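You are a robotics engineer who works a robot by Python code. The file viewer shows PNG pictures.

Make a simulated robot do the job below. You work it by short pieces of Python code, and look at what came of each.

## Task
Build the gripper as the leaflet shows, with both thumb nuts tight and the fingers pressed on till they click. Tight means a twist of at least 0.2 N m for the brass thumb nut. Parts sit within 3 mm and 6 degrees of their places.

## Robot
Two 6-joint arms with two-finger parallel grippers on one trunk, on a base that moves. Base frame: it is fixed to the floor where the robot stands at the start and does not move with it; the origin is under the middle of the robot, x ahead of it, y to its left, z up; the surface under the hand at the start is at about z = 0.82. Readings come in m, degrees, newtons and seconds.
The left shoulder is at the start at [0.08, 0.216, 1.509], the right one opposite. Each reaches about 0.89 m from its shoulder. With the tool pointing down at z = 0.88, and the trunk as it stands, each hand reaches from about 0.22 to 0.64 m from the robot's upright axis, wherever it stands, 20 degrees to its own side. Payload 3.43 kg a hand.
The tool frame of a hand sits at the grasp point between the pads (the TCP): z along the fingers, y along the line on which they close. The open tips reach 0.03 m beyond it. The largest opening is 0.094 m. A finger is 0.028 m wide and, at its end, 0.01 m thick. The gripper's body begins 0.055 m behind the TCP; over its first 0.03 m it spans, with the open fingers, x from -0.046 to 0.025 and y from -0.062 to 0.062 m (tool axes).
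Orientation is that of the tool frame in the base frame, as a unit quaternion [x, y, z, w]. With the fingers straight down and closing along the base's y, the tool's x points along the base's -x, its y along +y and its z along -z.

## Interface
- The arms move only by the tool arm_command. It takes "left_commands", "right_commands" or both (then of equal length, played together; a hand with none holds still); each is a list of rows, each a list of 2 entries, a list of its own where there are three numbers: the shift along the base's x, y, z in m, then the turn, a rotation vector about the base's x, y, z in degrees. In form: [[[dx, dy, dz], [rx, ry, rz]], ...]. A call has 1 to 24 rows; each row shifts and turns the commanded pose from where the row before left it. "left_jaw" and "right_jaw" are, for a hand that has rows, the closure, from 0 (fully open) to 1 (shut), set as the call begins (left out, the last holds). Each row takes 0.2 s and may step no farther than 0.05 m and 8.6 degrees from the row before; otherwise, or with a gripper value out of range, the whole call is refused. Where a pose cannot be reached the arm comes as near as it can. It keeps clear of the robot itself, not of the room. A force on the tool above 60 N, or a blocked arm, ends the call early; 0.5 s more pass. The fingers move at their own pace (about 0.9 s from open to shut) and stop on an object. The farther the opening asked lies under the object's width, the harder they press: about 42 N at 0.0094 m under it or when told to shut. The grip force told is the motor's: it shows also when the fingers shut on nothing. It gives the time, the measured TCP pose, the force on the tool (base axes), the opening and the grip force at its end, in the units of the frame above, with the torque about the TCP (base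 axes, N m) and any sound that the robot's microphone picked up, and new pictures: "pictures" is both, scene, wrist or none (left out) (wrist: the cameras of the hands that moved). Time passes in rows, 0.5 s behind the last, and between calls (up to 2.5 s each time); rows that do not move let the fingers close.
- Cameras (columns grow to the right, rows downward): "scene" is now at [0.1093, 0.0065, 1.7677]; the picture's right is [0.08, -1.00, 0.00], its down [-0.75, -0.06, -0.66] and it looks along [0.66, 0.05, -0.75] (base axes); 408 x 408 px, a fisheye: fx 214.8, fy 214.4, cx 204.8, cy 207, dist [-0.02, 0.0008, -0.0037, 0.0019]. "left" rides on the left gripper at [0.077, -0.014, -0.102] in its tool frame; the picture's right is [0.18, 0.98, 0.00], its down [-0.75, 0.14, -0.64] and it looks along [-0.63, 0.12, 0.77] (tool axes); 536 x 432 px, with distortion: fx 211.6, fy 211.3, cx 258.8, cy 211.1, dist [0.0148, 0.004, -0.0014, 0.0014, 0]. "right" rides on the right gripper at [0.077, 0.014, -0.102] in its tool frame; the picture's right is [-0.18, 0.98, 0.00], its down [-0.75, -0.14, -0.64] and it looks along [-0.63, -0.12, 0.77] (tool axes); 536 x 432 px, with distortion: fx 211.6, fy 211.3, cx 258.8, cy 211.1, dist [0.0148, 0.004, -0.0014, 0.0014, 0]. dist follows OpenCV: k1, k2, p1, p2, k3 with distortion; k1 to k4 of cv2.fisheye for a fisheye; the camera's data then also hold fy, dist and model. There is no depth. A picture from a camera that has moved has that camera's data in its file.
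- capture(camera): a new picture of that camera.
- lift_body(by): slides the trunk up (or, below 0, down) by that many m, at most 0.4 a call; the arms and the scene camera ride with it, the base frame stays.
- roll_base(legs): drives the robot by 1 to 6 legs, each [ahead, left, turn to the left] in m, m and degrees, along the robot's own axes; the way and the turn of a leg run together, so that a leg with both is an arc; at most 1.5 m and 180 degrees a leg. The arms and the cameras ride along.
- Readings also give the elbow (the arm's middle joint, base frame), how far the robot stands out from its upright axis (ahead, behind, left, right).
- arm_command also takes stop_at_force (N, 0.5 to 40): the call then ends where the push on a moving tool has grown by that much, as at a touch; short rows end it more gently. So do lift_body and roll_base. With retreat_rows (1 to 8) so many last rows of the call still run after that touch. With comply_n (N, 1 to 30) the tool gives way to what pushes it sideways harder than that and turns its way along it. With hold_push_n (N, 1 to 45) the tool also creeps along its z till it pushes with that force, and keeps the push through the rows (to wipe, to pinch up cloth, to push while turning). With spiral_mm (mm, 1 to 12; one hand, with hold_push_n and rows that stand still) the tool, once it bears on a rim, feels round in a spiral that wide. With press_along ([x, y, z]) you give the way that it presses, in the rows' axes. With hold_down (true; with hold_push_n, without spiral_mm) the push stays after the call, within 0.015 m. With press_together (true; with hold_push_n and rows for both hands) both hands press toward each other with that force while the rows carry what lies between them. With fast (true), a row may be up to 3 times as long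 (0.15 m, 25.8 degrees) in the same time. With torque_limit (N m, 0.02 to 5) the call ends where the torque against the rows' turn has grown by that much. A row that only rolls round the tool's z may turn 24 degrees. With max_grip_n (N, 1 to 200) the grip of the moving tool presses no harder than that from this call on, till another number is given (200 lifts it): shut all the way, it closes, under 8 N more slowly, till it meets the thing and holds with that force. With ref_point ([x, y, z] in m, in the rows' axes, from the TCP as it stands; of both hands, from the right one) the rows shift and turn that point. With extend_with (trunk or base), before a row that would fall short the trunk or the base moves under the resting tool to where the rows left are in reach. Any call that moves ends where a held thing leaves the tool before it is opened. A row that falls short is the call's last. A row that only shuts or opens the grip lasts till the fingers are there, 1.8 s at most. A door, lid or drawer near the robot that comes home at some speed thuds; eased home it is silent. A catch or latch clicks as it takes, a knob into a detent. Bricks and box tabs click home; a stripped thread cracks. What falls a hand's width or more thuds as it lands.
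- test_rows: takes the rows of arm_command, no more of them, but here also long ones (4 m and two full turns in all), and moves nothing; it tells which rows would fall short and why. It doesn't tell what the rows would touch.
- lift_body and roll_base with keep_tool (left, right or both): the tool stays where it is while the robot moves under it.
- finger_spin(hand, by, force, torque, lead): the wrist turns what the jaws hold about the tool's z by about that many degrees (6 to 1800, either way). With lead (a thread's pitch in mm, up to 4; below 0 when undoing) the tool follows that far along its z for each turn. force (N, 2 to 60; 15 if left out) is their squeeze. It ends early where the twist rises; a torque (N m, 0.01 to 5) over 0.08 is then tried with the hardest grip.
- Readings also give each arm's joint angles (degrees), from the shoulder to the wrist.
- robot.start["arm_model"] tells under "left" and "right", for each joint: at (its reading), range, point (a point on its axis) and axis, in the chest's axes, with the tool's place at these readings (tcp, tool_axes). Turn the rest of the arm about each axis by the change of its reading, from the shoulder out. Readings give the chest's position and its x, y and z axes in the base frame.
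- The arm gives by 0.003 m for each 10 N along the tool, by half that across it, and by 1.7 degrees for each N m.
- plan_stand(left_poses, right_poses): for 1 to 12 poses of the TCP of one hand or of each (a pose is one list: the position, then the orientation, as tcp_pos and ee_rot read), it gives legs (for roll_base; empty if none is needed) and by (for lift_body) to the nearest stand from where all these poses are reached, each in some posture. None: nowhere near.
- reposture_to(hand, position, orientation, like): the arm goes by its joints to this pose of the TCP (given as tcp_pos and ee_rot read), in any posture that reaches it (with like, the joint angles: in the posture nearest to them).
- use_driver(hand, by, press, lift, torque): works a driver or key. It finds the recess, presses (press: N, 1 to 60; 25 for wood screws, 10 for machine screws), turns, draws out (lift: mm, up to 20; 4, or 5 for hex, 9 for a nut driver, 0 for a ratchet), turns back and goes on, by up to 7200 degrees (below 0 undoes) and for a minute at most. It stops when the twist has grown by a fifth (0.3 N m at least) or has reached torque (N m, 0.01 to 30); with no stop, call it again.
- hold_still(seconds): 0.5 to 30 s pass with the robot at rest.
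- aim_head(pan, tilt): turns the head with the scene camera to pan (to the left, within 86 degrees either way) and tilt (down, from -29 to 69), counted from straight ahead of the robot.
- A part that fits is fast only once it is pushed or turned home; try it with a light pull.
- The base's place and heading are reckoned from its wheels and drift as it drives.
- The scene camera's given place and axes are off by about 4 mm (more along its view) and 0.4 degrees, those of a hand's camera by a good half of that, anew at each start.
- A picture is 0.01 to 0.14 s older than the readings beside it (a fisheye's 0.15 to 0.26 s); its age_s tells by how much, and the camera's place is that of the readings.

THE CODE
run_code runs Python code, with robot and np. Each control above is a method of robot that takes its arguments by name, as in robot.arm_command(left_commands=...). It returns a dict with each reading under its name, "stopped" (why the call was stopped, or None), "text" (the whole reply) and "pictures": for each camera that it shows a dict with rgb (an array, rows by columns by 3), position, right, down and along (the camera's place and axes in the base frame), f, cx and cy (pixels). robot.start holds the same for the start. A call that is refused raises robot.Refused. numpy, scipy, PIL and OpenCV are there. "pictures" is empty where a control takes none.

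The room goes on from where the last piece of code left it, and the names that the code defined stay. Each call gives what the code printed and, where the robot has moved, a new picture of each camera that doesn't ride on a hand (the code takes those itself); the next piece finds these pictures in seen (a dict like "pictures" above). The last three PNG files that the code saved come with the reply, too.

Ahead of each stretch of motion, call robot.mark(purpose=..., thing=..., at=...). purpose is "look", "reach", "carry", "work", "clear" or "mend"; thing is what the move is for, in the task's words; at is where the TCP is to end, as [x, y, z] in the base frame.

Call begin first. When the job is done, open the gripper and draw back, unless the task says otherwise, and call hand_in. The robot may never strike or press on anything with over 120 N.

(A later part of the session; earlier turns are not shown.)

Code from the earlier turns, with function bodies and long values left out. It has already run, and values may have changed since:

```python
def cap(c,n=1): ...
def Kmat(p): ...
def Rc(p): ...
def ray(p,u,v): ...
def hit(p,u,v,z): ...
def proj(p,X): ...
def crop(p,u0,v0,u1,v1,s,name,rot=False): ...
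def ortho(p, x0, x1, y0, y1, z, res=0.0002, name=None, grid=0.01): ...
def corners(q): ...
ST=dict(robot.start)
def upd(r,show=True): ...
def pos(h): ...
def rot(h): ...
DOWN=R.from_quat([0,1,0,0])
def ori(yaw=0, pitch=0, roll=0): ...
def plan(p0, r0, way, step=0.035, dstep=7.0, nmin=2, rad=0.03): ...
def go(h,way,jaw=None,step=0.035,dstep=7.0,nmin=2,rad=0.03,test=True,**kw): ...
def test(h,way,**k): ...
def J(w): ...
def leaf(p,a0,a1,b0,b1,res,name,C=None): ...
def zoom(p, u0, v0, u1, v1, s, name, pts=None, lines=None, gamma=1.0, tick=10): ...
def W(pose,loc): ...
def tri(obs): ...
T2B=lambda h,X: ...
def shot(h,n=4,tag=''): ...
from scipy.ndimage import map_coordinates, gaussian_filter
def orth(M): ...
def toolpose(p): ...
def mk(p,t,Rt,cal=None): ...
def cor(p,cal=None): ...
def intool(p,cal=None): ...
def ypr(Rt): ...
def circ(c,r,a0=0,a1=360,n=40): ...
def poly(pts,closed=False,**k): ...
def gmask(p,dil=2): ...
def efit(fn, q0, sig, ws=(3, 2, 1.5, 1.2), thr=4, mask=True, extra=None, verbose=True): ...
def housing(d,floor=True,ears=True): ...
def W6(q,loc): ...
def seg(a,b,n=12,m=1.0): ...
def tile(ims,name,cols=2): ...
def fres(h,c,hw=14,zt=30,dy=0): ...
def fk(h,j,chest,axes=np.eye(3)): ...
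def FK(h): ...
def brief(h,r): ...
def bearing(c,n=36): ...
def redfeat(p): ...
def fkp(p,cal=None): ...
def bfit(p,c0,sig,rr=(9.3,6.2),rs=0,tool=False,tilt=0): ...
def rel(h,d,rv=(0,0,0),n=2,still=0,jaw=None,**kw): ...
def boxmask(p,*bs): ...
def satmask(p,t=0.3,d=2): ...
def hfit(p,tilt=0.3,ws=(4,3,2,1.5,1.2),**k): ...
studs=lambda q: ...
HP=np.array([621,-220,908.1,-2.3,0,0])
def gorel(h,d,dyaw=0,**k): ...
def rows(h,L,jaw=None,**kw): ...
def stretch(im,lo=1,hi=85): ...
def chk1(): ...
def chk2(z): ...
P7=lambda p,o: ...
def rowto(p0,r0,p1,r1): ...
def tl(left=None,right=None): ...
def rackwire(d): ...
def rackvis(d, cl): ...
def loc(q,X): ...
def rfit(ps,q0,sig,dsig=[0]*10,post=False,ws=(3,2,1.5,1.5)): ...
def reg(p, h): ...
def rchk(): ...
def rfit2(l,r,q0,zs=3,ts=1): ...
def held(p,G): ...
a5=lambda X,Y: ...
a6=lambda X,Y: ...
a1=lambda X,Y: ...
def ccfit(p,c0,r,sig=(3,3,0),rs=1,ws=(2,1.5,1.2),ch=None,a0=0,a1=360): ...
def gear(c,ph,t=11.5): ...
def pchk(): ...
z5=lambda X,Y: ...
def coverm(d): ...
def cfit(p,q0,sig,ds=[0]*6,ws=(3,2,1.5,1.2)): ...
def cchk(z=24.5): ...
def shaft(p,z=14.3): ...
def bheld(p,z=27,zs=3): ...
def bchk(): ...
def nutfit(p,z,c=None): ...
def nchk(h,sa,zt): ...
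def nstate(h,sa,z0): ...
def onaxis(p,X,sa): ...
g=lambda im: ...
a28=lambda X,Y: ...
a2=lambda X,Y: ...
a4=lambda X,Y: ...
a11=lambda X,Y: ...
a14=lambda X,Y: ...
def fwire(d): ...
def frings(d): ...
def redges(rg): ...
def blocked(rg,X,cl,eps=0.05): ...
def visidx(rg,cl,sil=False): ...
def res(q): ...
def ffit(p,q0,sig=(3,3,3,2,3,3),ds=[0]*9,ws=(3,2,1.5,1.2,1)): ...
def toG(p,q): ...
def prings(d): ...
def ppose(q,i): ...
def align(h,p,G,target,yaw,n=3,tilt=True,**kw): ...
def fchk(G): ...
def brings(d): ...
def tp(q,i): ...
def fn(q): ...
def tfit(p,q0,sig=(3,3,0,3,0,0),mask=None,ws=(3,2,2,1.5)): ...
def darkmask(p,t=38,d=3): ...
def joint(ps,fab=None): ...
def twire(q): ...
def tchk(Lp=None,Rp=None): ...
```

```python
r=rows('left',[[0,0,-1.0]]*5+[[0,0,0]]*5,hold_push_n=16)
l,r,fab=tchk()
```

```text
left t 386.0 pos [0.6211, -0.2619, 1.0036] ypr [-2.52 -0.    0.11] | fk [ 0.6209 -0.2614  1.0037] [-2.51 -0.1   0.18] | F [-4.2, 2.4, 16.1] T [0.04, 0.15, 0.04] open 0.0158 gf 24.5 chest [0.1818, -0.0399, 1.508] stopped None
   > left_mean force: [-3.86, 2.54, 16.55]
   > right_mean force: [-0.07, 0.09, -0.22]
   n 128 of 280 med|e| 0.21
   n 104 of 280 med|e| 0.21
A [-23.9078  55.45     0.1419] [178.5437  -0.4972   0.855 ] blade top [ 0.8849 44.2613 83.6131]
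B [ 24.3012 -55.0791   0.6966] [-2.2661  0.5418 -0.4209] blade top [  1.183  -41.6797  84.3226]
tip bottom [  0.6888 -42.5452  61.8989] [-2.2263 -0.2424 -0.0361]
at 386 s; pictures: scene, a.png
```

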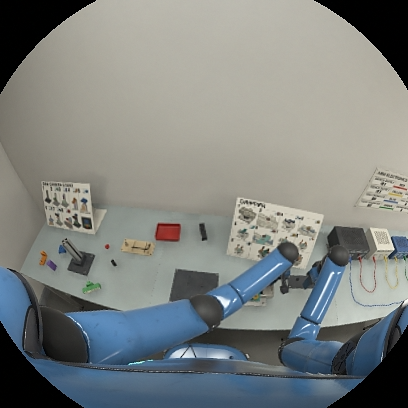

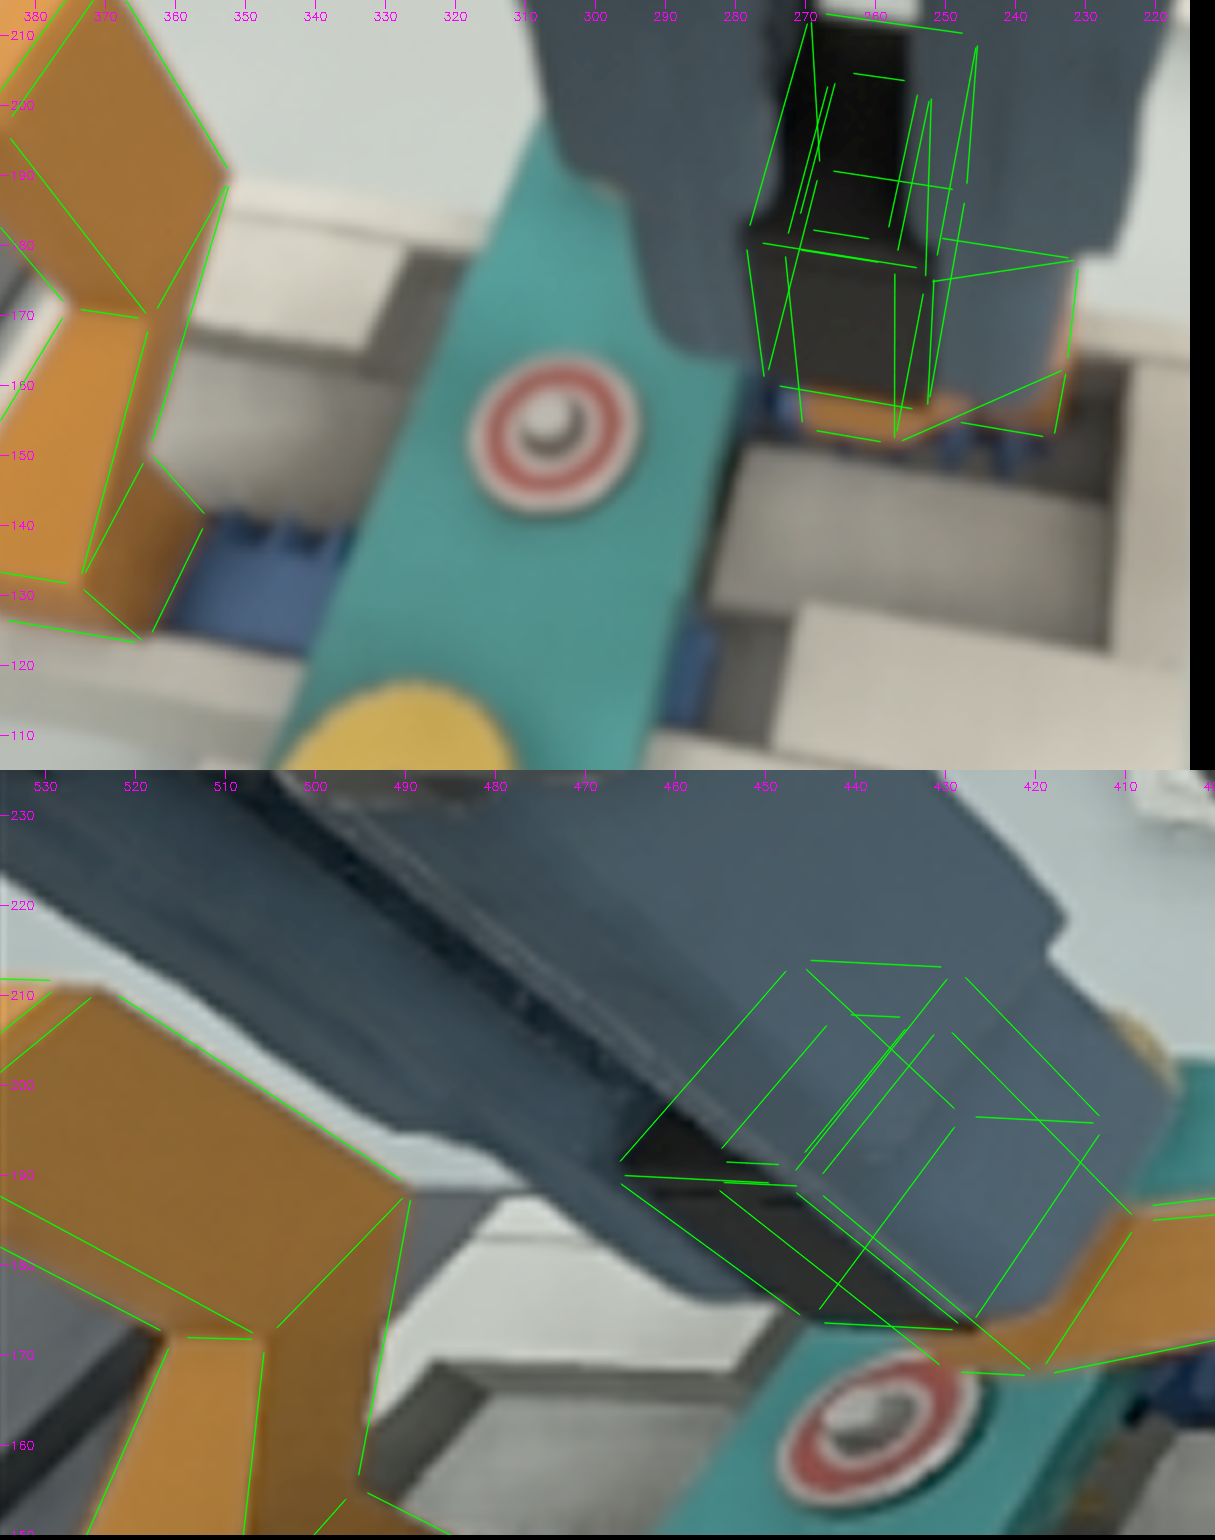

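```python
robot.mark(purpose='clear',thing='rubber tip',at=[0.621,-0.261,1.05])
rows('left',[[0,0,2.2]]*3)
rows('left',[[0,0,0]],jaw=J(0.036))
for dz in (0,0.04): tl(left=[([0.621,-0.261,1.05],ori(-2)),([0.65,0.1,1.05],ori(20)),([0.708,0.465,0.905+dz],ori(46.5)),([0.708,0.465,0.855+dz],ori(46.5)),([0.65,0.08,1.04+dz],ori(10)),([0.624,-0.175,1.05+dz],ori(-2)),([0.624,-0.175,1.0+dz],ori(-2))])
```

```text
left t 387.1 pos [0.6212, -0.2622, 1.0038] ypr [-2.52 -0.12  0.23] | fk [ 0.6201 -0.2617  1.0058] [-2.51 -0.09  0.29] | F [-1.3, 0.8, 3.9] T [0.0, 0.02, 0.02] open 0.0158 gf 24.8 chest [0.1823, -0.0404, 1.509] stopped None
left t 388.2 pos [0.6215, -0.2618, 1.0037] ypr [-2.52 -0.24  0.34] | fk [ 0.6212 -0.2612  1.0041] [-2.51 -0.26  0.45] | F [-0.1, 0.7, 0.0] T [0.03, 0.01, 0.02] open 0.0358 gf 0.1 chest [0.1842, -0.0406, 1.5082] stopped None
   > left_mean force: [-0.57, 0.09, 0.5]
   > right_mean force: [-0.22, 0.1, -0.03]
left hand would fall short: row 4 (row 4: the arm is stretched; short by 0.016 m and 0.0 degrees; another posture of the arm reaches the last pose; with extend_with the robot looks for a place from which the rows are in reach)
--
left hand would fall short: row 5, 6 (row 5: joint 5 at its end (1 is at the shoulder); short by 0.059 m and 5.0 degrees; another posture of the arm reaches the last pose; with extend_with the robot looks for a place from which the rows are in reach)
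--
at 388 s; pictures: scene
```

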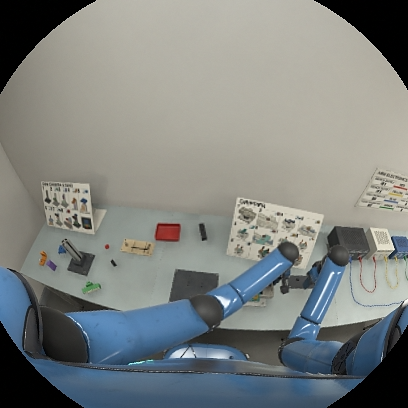

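```python
robot.mark(purpose='reach',thing='rubber tip',at=[0.708,0.465,0.855])
pp=pos('left')
way=[(pp+[0,0,0.052],None),([0.64,-0.08,1.055],ori(8)),([0.708,0.465,0.955],ori(46.5))]
t=robot.test_rows(left_commands=plan(pos('left'),rot('left'),way,0.038,7,2,0.015))['text']; print(t)
assert 'every row' in t
go('left',way,step=0.038,rad=0.015)
R34=shot('right',8)
r=upd(robot.lift_body(by=-0.05),False); brief('left',r)
L18=shot('left',8); l18=cor(L18)
a=gaussian_filter(L18['rgb'].astype(float),(0.7,0.7,0)); m=(a.max(2)<60)&(a[...,2]<a[...,0]*1.15); m[:115]=0; m[195:]=0; m[:,:238]=0; m[:,285:]=0; V,U=np.nonzero(m); c=hit(l18,U.mean(),V.mean(),0.834)*1000
q,ls=tfit(l18,[c[0],c[1],820,46.5,0,0]); print(q,l18['t'],ypr(l18['Rt']))
tile([zoom(l18,215,115,305,205,7,None,lines=ls,gamma=0.55),zoom(R34,355,70,535,230,4,None)],'a.png')
```

```text
every row is in reach
left t 393.1 pos [0.7085, 0.468, 0.9539] ypr [46.67 -0.09 -0.21] | fk [0.7078 0.4681 0.9535] [46.71 -0.16 -0.27] | F [0.2, 0.0, 0.4] T [-0.01, -0.01, -0.01] open 0.0358 gf 0.0 chest [0.1839, -0.0402, 1.5082] stopped None
left t 394.3 pos [0.7074, 0.4688, 0.9049] ypr [46.67 -0.09 -0.21] | fk [0.7066 0.4681 0.9033] [46.8  -0.03 -0.2 ] | F [-0.4, 1.7, 0.6] T [-0.01, -0.03, -0.01] open 0.0358 gf 0.1 chest [0.1823, -0.0407, 1.4574] stopped None
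   n 60 of 60 med|e| 0.11
[707.6757 463.8415 820.      45.6578   0.       0.    ] [0.7085 0.4668 0.9041] [46.8471  0.0139 -0.2251]
at 394 s; pictures: scene, a.png
```

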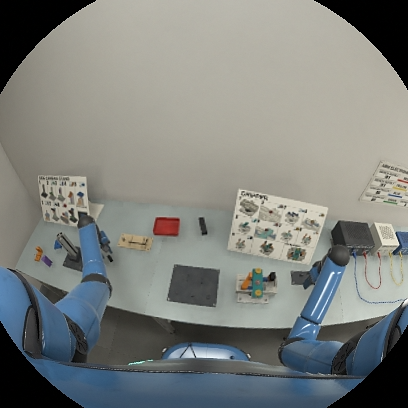

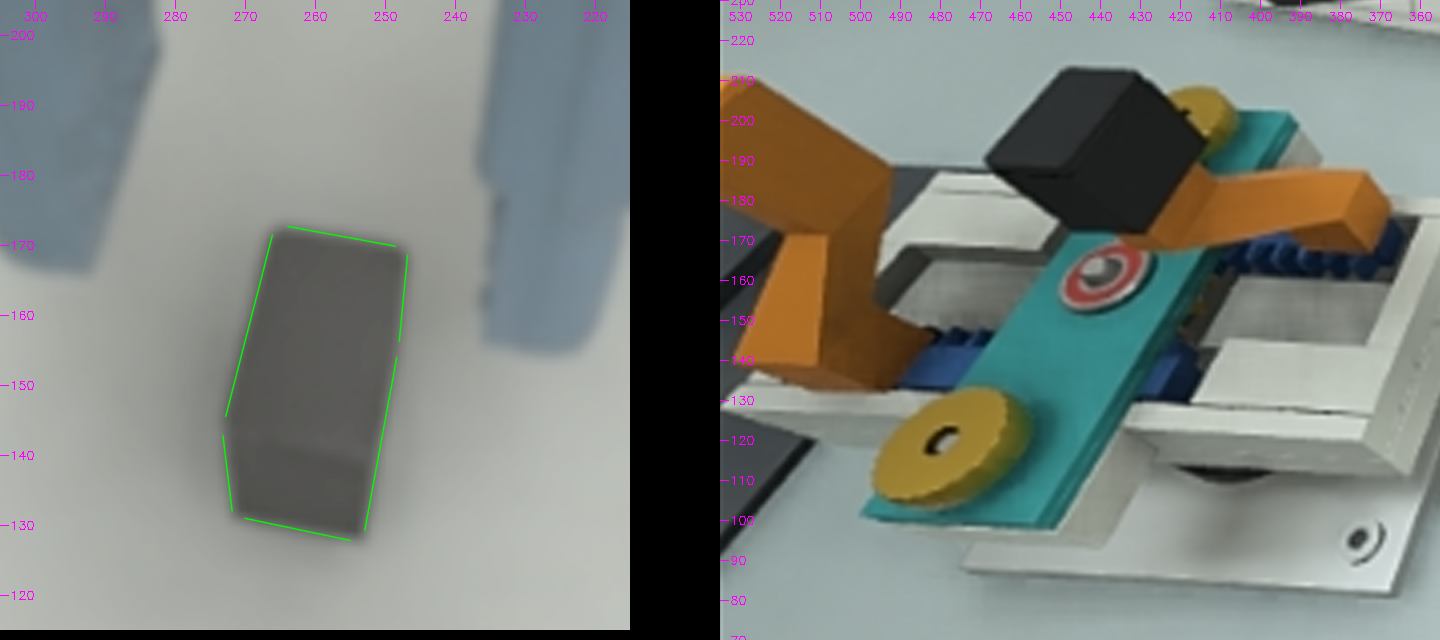

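```python
d=np.r_[q[:2],855]-l18['t']*1000
go('left',[(pos('left')+d/1000,ori(46))],step=0.014)
L19=shot('left',6); l19=cor(L19); q,ls=tfit(l19,np.r_[l19['t'][:2]*1000,820,46,0,0]); g0=toG(l19,q)[0]; print(q,l19['t'],ypr(l19['Rt']),g0)
assert abs(g0[1])<0.003
rows('left',[[0,0,0]],jaw=1.0,max_grip_n=30)
assert 0.012<ST['left_opening']<0.018
GT=(np.array([g0[0],0.0001,g0[2]]),DOWN.as_matrix().T)
tg=W6(HP,(0.9,44.2,0))[0]+[0.0005,0.0005,0]
robot.mark(purpose='carry',thing='rubber tip',at=[tg[0],tg[1],1.004])
r=upd(robot.lift_body(by=0.05),False); brief('left',r)
way=[([0.69,0.36,0.97],ori(36)),([0.63,-0.08,1.05],ori(-1.8)),([tg[0],tg[1],1.05],ori(-1.8)),([tg[0],tg[1],1.038],ori(-1.8))]
t=robot.test_rows(left_commands=plan(pos('left'),rot('left'),way,0.037,7,2,0.03))['text']; print(t)
if 'every row' in t:
    go('left',way,step=0.037,rad=0.03)
    def tchk(Lp=None,Rp=None):
        (l,r),fab,F_=joint([Lp or shot('left',8),Rp or shot('right',8)]); q=held(l,GT); print('tip bottom',loc(HP,q[:3]/1000),q[3:])
        zoom(l,140,100,310,225,8,'a.png',lines=F_[1][1]+twire(q),gamma=0.7); return l,r,fab
    l,r,fab=tchk()
```

```text
left t 395.8 pos [0.7078, 0.4643, 0.8545] ypr [45.79  0.19  0.17] | fk [0.7065 0.4639 0.8541] [45.74  0.15  0.18] | F [-0.4, 0.0, -0.8] T [-0.03, 0.03, 0.03] open 0.0358 gf 0.1 chest [0.1827, -0.0409, 1.4574] stopped None
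   n 49 of 60 med|e| 0.22
[709.6205 466.2322 820.      45.1315   0.       0.    ] [0.7096 0.4648 0.8567] [45.6576  0.2664  0.2306] [-0.0009  0.0009  0.0367]
left t 397.0 pos [0.7078, 0.4645, 0.8546] ypr [45.8   0.09  0.21] | fk [0.7067 0.4644 0.8545] [45.71  0.17  0.27] | F [0.1, 0.3, 0.1] T [0.02, 0.04, -0.02] open 0.0158 gf 24.2 chest [0.1827, -0.0409, 1.4574] stopped None
   > left_mean force: [-0.05, 0.24, 0.11]
   > right_mean force: [0.09, 0.02, -0.28]
left t 398.2 pos [0.709, 0.4654, 0.9043] ypr [45.8   0.09  0.21] | fk [0.708  0.4643 0.9039] [45.71  0.24  0.25] | F [1.4, 0.7, 0.5] T [0.0, 0.0, 0.0] open 0.0158 gf 23.6 chest [0.1839, -0.041, 1.5072] stopped None
every row is in reach
left t 402.8 pos [0.6217, -0.1763, 1.0385] ypr [-1.83  0.01 -0.34] | fk [ 0.6214 -0.1774  1.0392] [-1.86  0.02 -0.29] | F [0.0, 0.2, -1.3] T [0.01, 0.0, 0.05] open 0.0158 gf 24.4 chest [0.1835, -0.041, 1.5077] stopped None
   n 115 of 280 med|e| 0.12
   n 110 of 280 med|e| 0.21
A [-23.9052  55.6189   0.5602] [178.6884  -0.0948  -0.0651] blade top [ 0.3518 43.1407 84.0059]
B [ 24.4906 -55.3945   0.7762] [-2.5031  0.4824 -0.9335] blade top [  1.343  -41.1536  84.2549]
tip bottom [-0.6912 42.4347 93.9332] [-1.5204 -0.1116 -0.4609]
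at 403 s; pictures: scene, a.png
```

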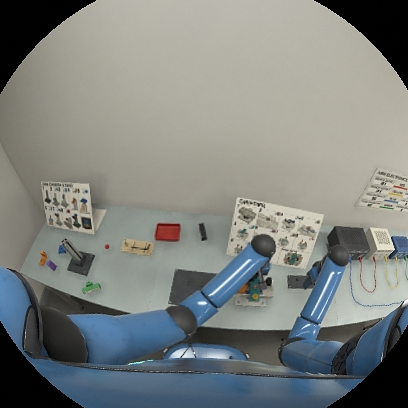

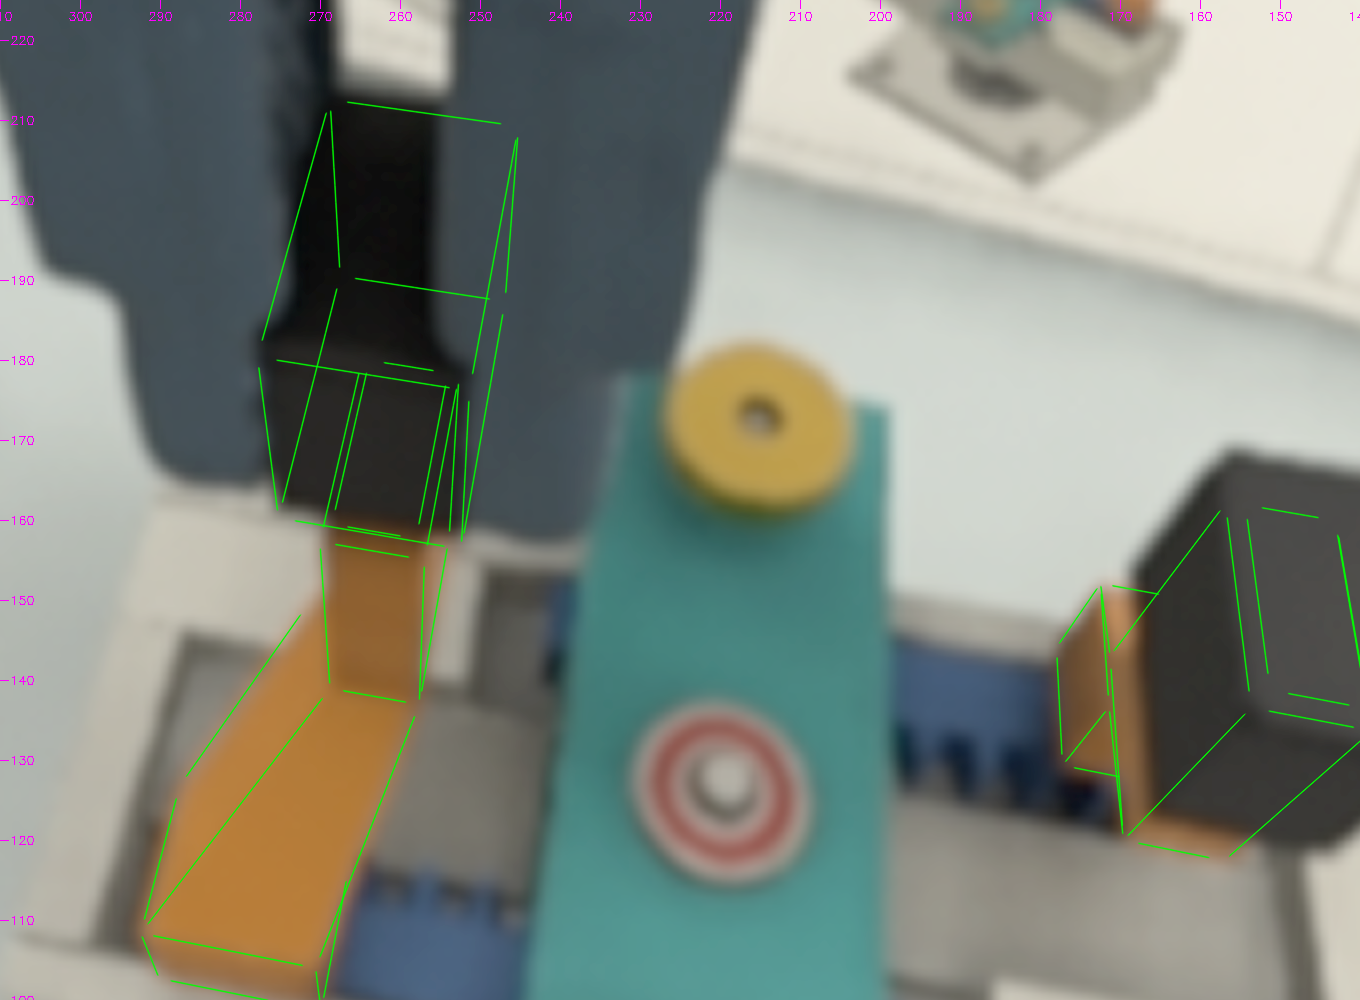

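```python
robot.mark(purpose='carry',thing='rubber tip',at=[0.623,-0.176,1.031])
r=rows('left',[[0.4,0.1,-1.8]]*4,stop_at_force=4)
print(pos('left'))
tchk()
```

```text
left t 403.9 pos [0.6236, -0.1756, 1.0316] ypr [-1.83  0.   -0.23] | fk [ 0.6238 -0.1742  1.0316] [-1.76 -0.05 -0.2 ] | F [-0.4, 0.6, -0.4] T [0.01, -0.01, 0.03] open 0.0158 gf 24.5 chest [0.1839, -0.0397, 1.5082] stopped None
[ 0.6236 -0.1756  1.0316]
   n 119 of 280 med|e| 0.12
   n 109 of 280 med|e| 0.2
A [-23.9263  55.4959   0.516 ] [178.5453  -0.0651   0.1382] blade top [ 0.2519 43.2527 84.0194]
B [ 24.3948 -55.2141   0.7353] [-2.394   0.3729 -0.4627] blade top [  1.0601 -41.7019  84.283 ]
tip bottom [ 1.1699 43.5013 85.9607] [-1.5252 -0.0866 -0.5234]
at 404 s; pictures: scene, a.png
```

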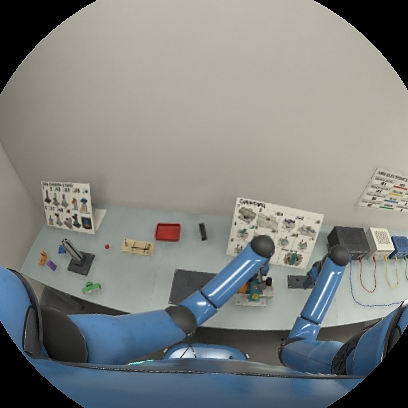

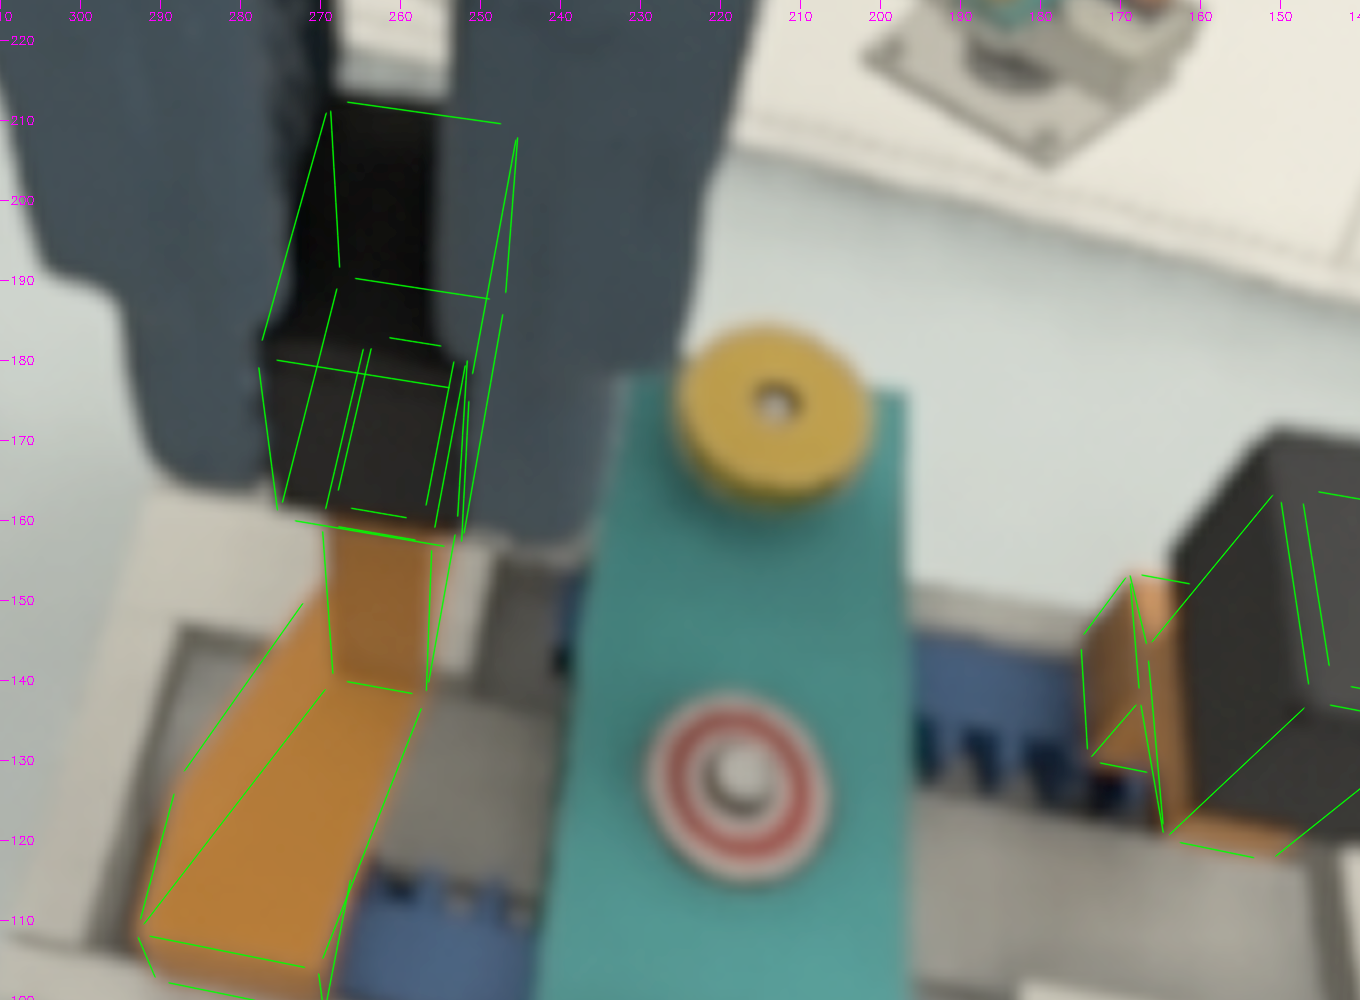

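```python
robot.mark(purpose='work',thing='rubber tip',at=[0.623,-0.176,1.004])
r=rows('left',[[0,0,-0.6]]*2+[[0,0,-0.9]]*4+[[0,0,-1.4]]*18,stop_at_force=5)
print(r['text'][:1500] if isinstance(r,dict) else r)
tchk()
zoom(shot('right'),355,70,535,230,4,'b.png')
```

```text
left t 409.4 pos [0.6248, -0.176, 1.0042] ypr [-1.83  0.01 -0.34] | fk [ 0.6241 -0.1749  1.0051] [-1.86 -0.13 -0.28] | F [0.8, -0.4, 0.7] T [0.0, 0.03, 0.0] open 0.0158 gf 24.2 chest [0.184, -0.0396, 1.5082] stopped stopped in row 24 (left hand): the force on the tool changed by as much as was asked; the commanded pose now lies on the row's line, as far along as the tool got
   > stopped in row 24 (left hand): the force on the tool changed by as much as was asked; the commanded pose now lies on the row's line, as far along as the tool got
clock: 409.4
left_tcp_pos: [0.6248, -0.176, 1.0042]
left_ee_rot: [0.016, 1.0, -0.003, 0.0]
left_force: [0.8, -0.4, 0.7]
left_ft_torque: [0.0, 0.03, 0.0]
left_opening: 0.0158
left_finger_force: 24.2
left_joint angles: [-44.1, 24.4, 0.0, 75.2, 0.3, -99.5, 42.3]
left_elbow: [0.3959, 0.0491, 1.193]
right_tcp_pos: [0.5904, -0.4253, 1.0401]
right_ee_rot: [-0.108, 0.994, 0.001, 0.003]
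right_force: [1.1, 0.6, 0.2]
right_ft_torque: [0.01, -0.02, -0.03]
right_opening: 0.039
right_finger_force: 0.0
right_joint angles: [27.5, 4.1, 0.0, 110.1, 0.3, -113.9, -39.8]
right_elbow: [0.3193, -0.2867, 1.1497]
left joints allow a turn about the tool's z of: [210.0, -130.0]
trunk travel left (down, up): [-0.84, 0.0]
robot x, y, heading: [0.1842, -0.0451, -0.1]
stands out: [0.495, 0.361, 0.346, 0.438]
chest position: [0.184, -0.0396, 1.5082]
chest axes: [[1.0, -0.0001, -0.0003], [0.0001, 1.0, 0.0001], [0.0003, -0.0001, 1.0]]
head pan, tilt: [4.6, 48.5]
stopped in row 24 (left hand): the force on the tool changed by as much as was asked; the commanded pose now lies on the row's line, as far along as the tool got
   n 106 of 280 med|e| 0.19
   n 109 of 280 med|e| 0.23
A [-23.6719  55.6204   0.6474] [178.7926  -1.4793   0.4752] blade top [ 2.6046 44.0123 83.6058]
B [ 24.3716 -55.2596   0.7831] [-2.533   0.3517 -0.5065] blade top [  1.0392 -41.627   84.3119]
tip bottom [ 2.0774 43.2232 59.1566] [-1.5555 -0.0834 -0.5304]
at 409 s; pictures: scene, a.png, b.png
```

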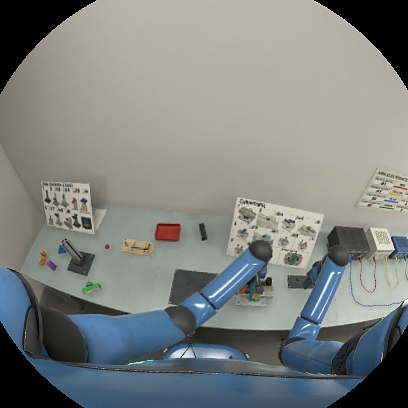

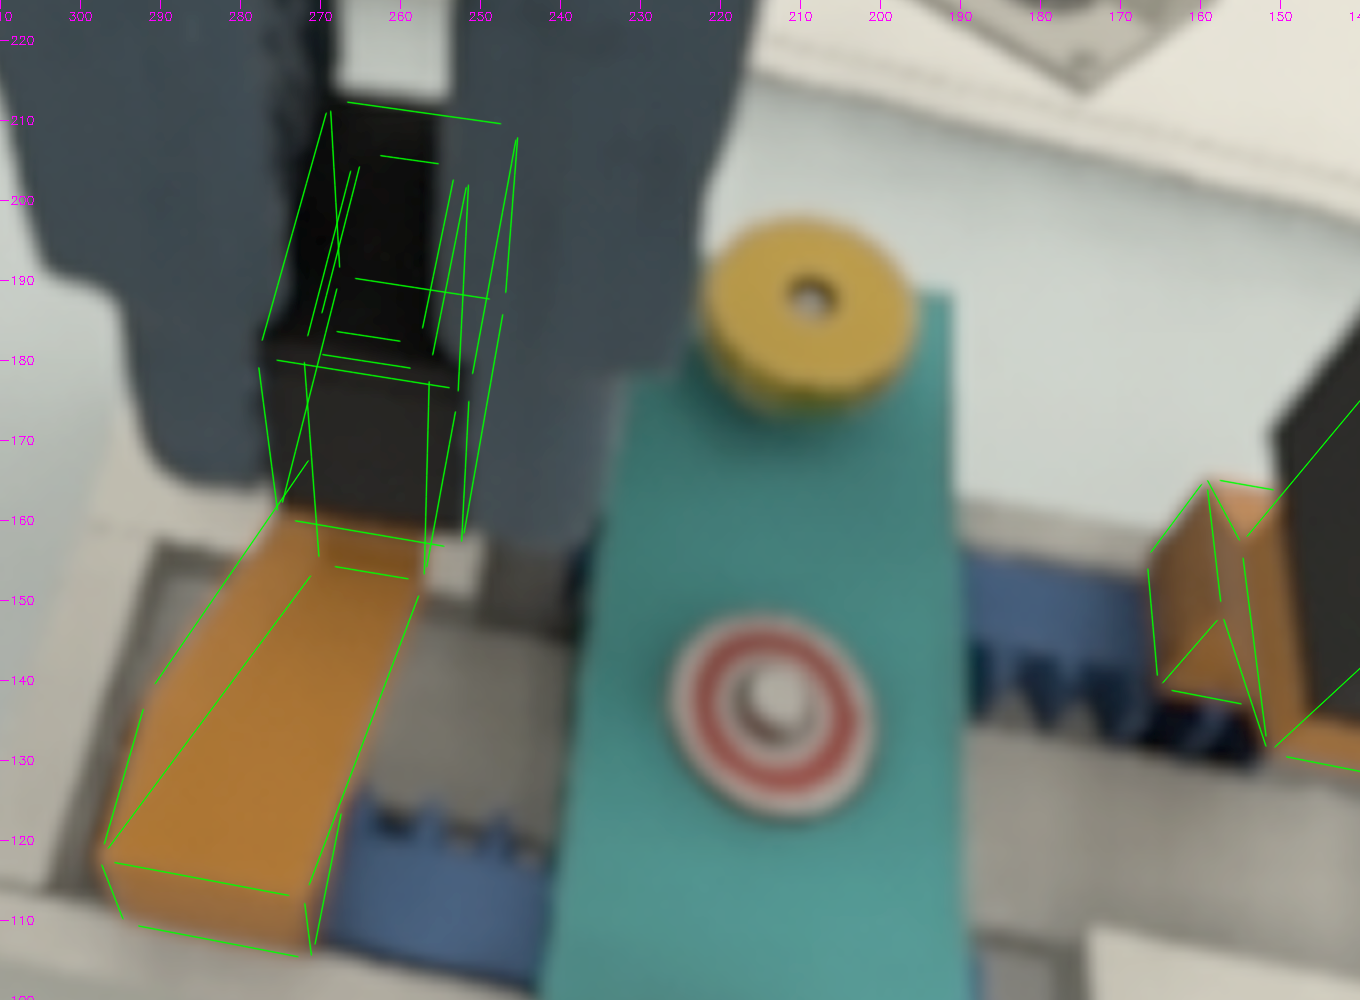

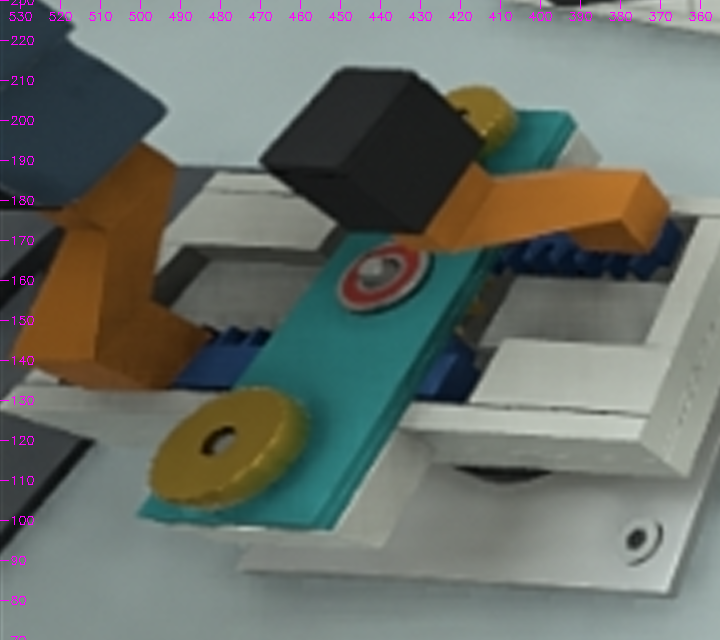

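```python
robot.mark(purpose='work',thing='rubber tip',at=[0.624,-0.176,1.004])
r=rows('left',[[0,0,-1.0]]*3+[[0,0,0]]*2)
print([l for l in r['text'].split('\n') if 'sound' in l or 'force' in l])
```

```text
left t 410.4 pos [0.6249, -0.1759, 1.0041] ypr [-1.72  0.01 -0.46] | fk [ 0.6246 -0.1745  1.0048] [-1.86 -0.03 -0.34] | F [0.2, -0.8, 5.0] T [-0.01, 0.04, 0.01] open 0.0158 gf 24.7 chest [0.1834, -0.0395, 1.5083] stopped None
   > left_mean force: [0.34, -0.51, 4.75]
   > right_mean force: [-0.08, -0.11, 0.63]
['left_force: [0.2, -0.8, 5.0]', 'left_mean force: [0.34, -0.51, 4.75]', 'left_finger_force: 24.7', 'right_force: [0.4, 0.2, 0.3]', 'right_mean force: [-0.08, -0.11, 0.63]', 'right_finger_force: 0.1']
at 410 s; pictures: scene
```

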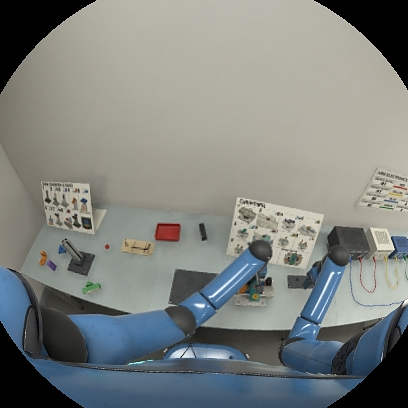

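```python
robot.mark(purpose='clear',thing='rubber tip',at=[0.60,-0.03,1.05])
import inspect
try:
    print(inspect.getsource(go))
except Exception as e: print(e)
print(tl(left=[(np.array([0.624,-0.176,1.05]),None),(np.array([0.60,-0.03,1.05]),None)]) if True else '')
```

```text
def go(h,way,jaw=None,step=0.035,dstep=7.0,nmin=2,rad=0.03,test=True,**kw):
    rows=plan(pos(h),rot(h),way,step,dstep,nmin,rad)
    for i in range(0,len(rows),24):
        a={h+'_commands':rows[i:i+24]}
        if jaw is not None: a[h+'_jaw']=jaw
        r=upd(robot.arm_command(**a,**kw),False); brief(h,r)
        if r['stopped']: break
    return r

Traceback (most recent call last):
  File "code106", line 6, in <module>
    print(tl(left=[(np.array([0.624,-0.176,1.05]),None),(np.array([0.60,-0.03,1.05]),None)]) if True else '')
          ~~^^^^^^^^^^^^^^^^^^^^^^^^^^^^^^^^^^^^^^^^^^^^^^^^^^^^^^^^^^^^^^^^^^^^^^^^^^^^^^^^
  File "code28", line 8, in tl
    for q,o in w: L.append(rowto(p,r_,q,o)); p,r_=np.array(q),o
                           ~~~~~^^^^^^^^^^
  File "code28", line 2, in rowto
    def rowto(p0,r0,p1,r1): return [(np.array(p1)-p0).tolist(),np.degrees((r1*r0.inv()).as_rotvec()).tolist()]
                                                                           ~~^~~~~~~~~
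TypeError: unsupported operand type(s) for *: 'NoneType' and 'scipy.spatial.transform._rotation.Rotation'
at 410 s; pictures: none, as the robot has not moved
```

```python
o=rot('left')
print(tl(left=[(np.array([0.624,-0.176,1.045]),o),(np.array([0.57,0.0,1.06]),o)]))
```

```text
left hand would fall short: row 2 (row 2: joint 5 at its end (1 is at the shoulder); short by 0.046 m and 0.0 degrees; no clear posture reaches the last pose from here; it does with the base 0.0 m ahead and 0.1 to the left; it does with the tool turned by [-15.0, 0.0, 0.0] degrees about the base axes; with extend_with the robot looks for a place from which the rows are in reach)
--
None
at 410 s; pictures: scene
```

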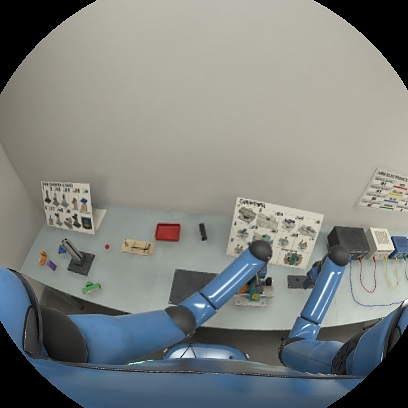

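```python
for q in ([0.63,-0.04,1.05],[0.64,0.0,1.05],[0.62,-0.06,1.045]):
    print(q); tl(left=[(np.array([0.624,-0.176,1.05]),o),(np.array(q),o)])
```

```text
[0.63, -0.04, 1.05]
every row is in reach
--
[0.64, 0.0, 1.05]
every row is in reach
--
[0.62, -0.06, 1.045]
every row is in reach
--
at 410 s; pictures: scene
```

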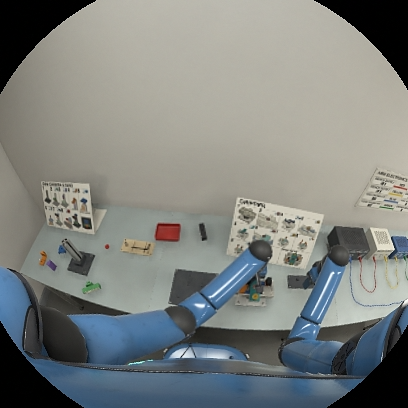

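```python
robot.mark(purpose='clear',thing='rubber tip',at=[0.63,-0.02,1.05])
r=rows('left',[[0,0,1.5],[0,0,1.0],[0,0,0]],jaw=J(0.036))
if ST['left_opening']>0.028:
    p=pos('left')
    r=go('left',[(np.array([p[0],p[1],1.05]),o),(np.array([0.63,-0.02,1.05]),o)],step=0.025,rad=0.01)
    pl=shot('left'); pr=shot('right')
    zoom(pr,335,50,535,250,5,'b.png')
    zoom(pl,0,40,260,260,4,'a.png')
```

```text
left t 411.1 pos [0.6245, -0.176, 1.0037] ypr [-1.72 -0.11 -0.35] | fk [ 0.6239 -0.1746  1.0041] [-1.86 -0.13 -0.27] | F [0.1, 0.4, 0.1] T [-0.02, -0.03, 0.02] open 0.0362 gf 0.0 chest [0.1842, -0.0397, 1.5082] stopped None
left t 413.5 pos [0.6293, -0.0191, 1.0505] ypr [-1.95 -0.11 -0.46] | fk [ 0.6297 -0.0186  1.051 ] [-1.91 -0.01 -0.51] | F [-0.2, 0.7, 0.0] T [-0.02, -0.05, 0.02] open 0.0362 gf 0.0 chest [0.1842, -0.0393, 1.5081] stopped None
at 413 s; pictures: scene, b.png, a.png
```

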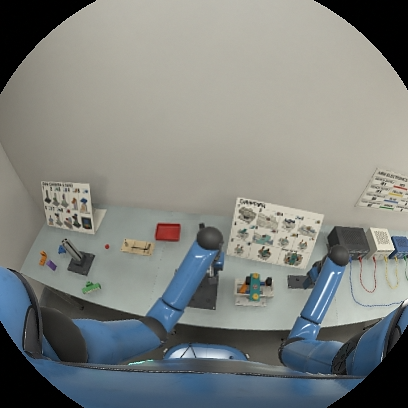

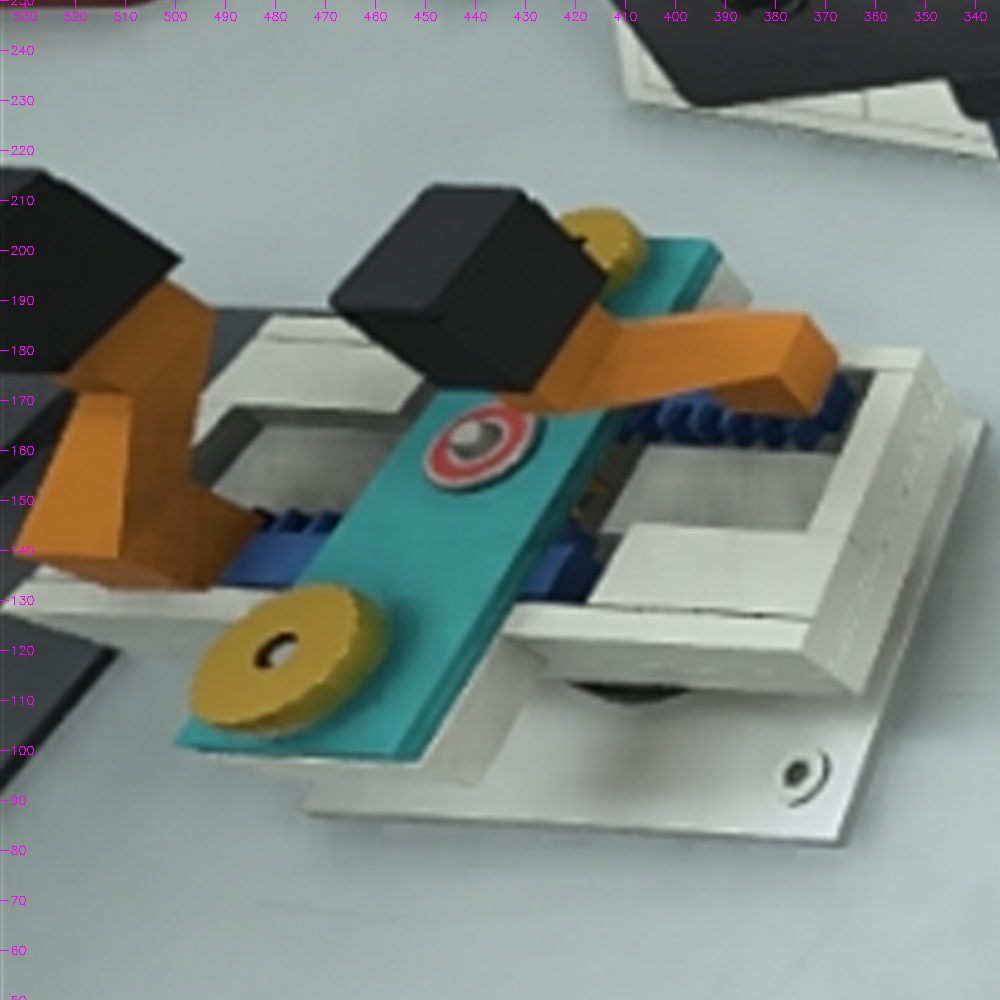

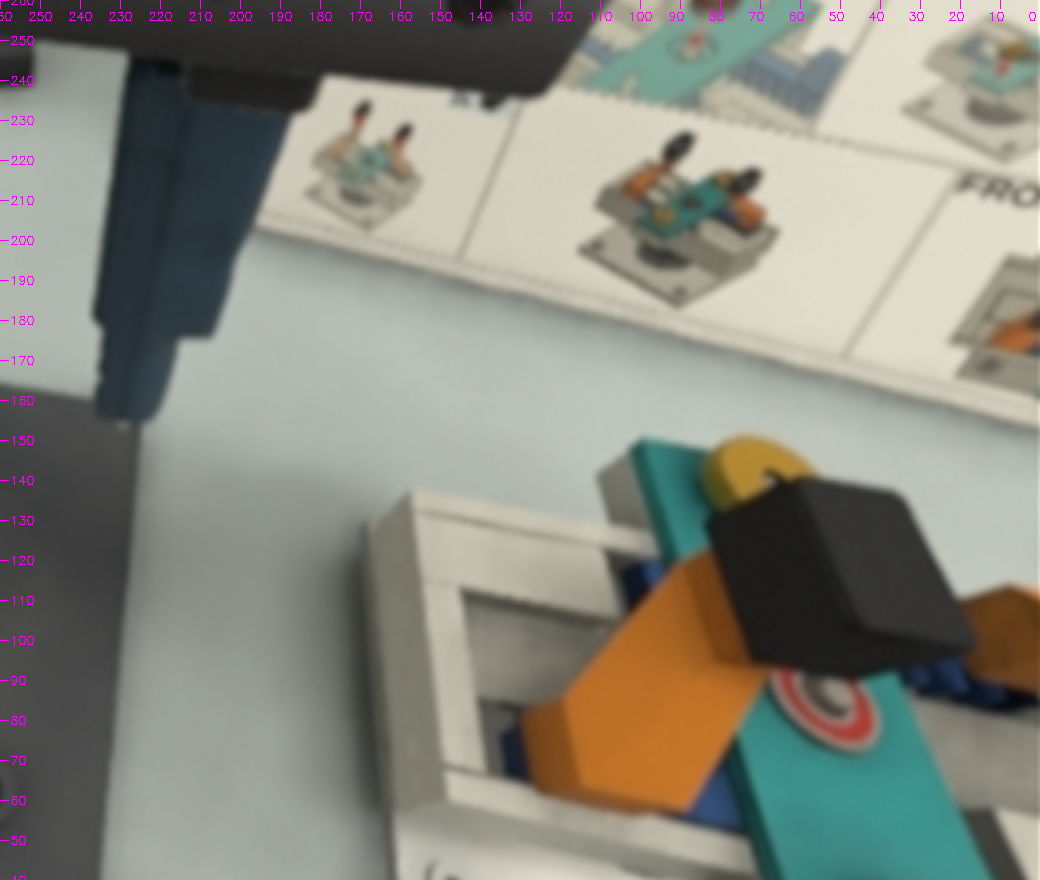

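```python
from PIL import Image
c=robot.capture(camera='scene')['pictures']['scene']
Image.fromarray(c['rgb'][165:345,20:408]).resize((388*4,180*4),Image.BICUBIC).save('a.png')
s=robot.start['pictures']['scene']['rgb']
Image.fromarray(s[120:330,10:408]).resize((398*4,210*4),Image.BICUBIC).save('b.png')
Image.fromarray(c['rgb'][190:320,160:340]).resize((180*7,130*7),Image.BICUBIC).save('c.png')
```

```text
at 413 s; pictures: a.png, b.png, c.png
```

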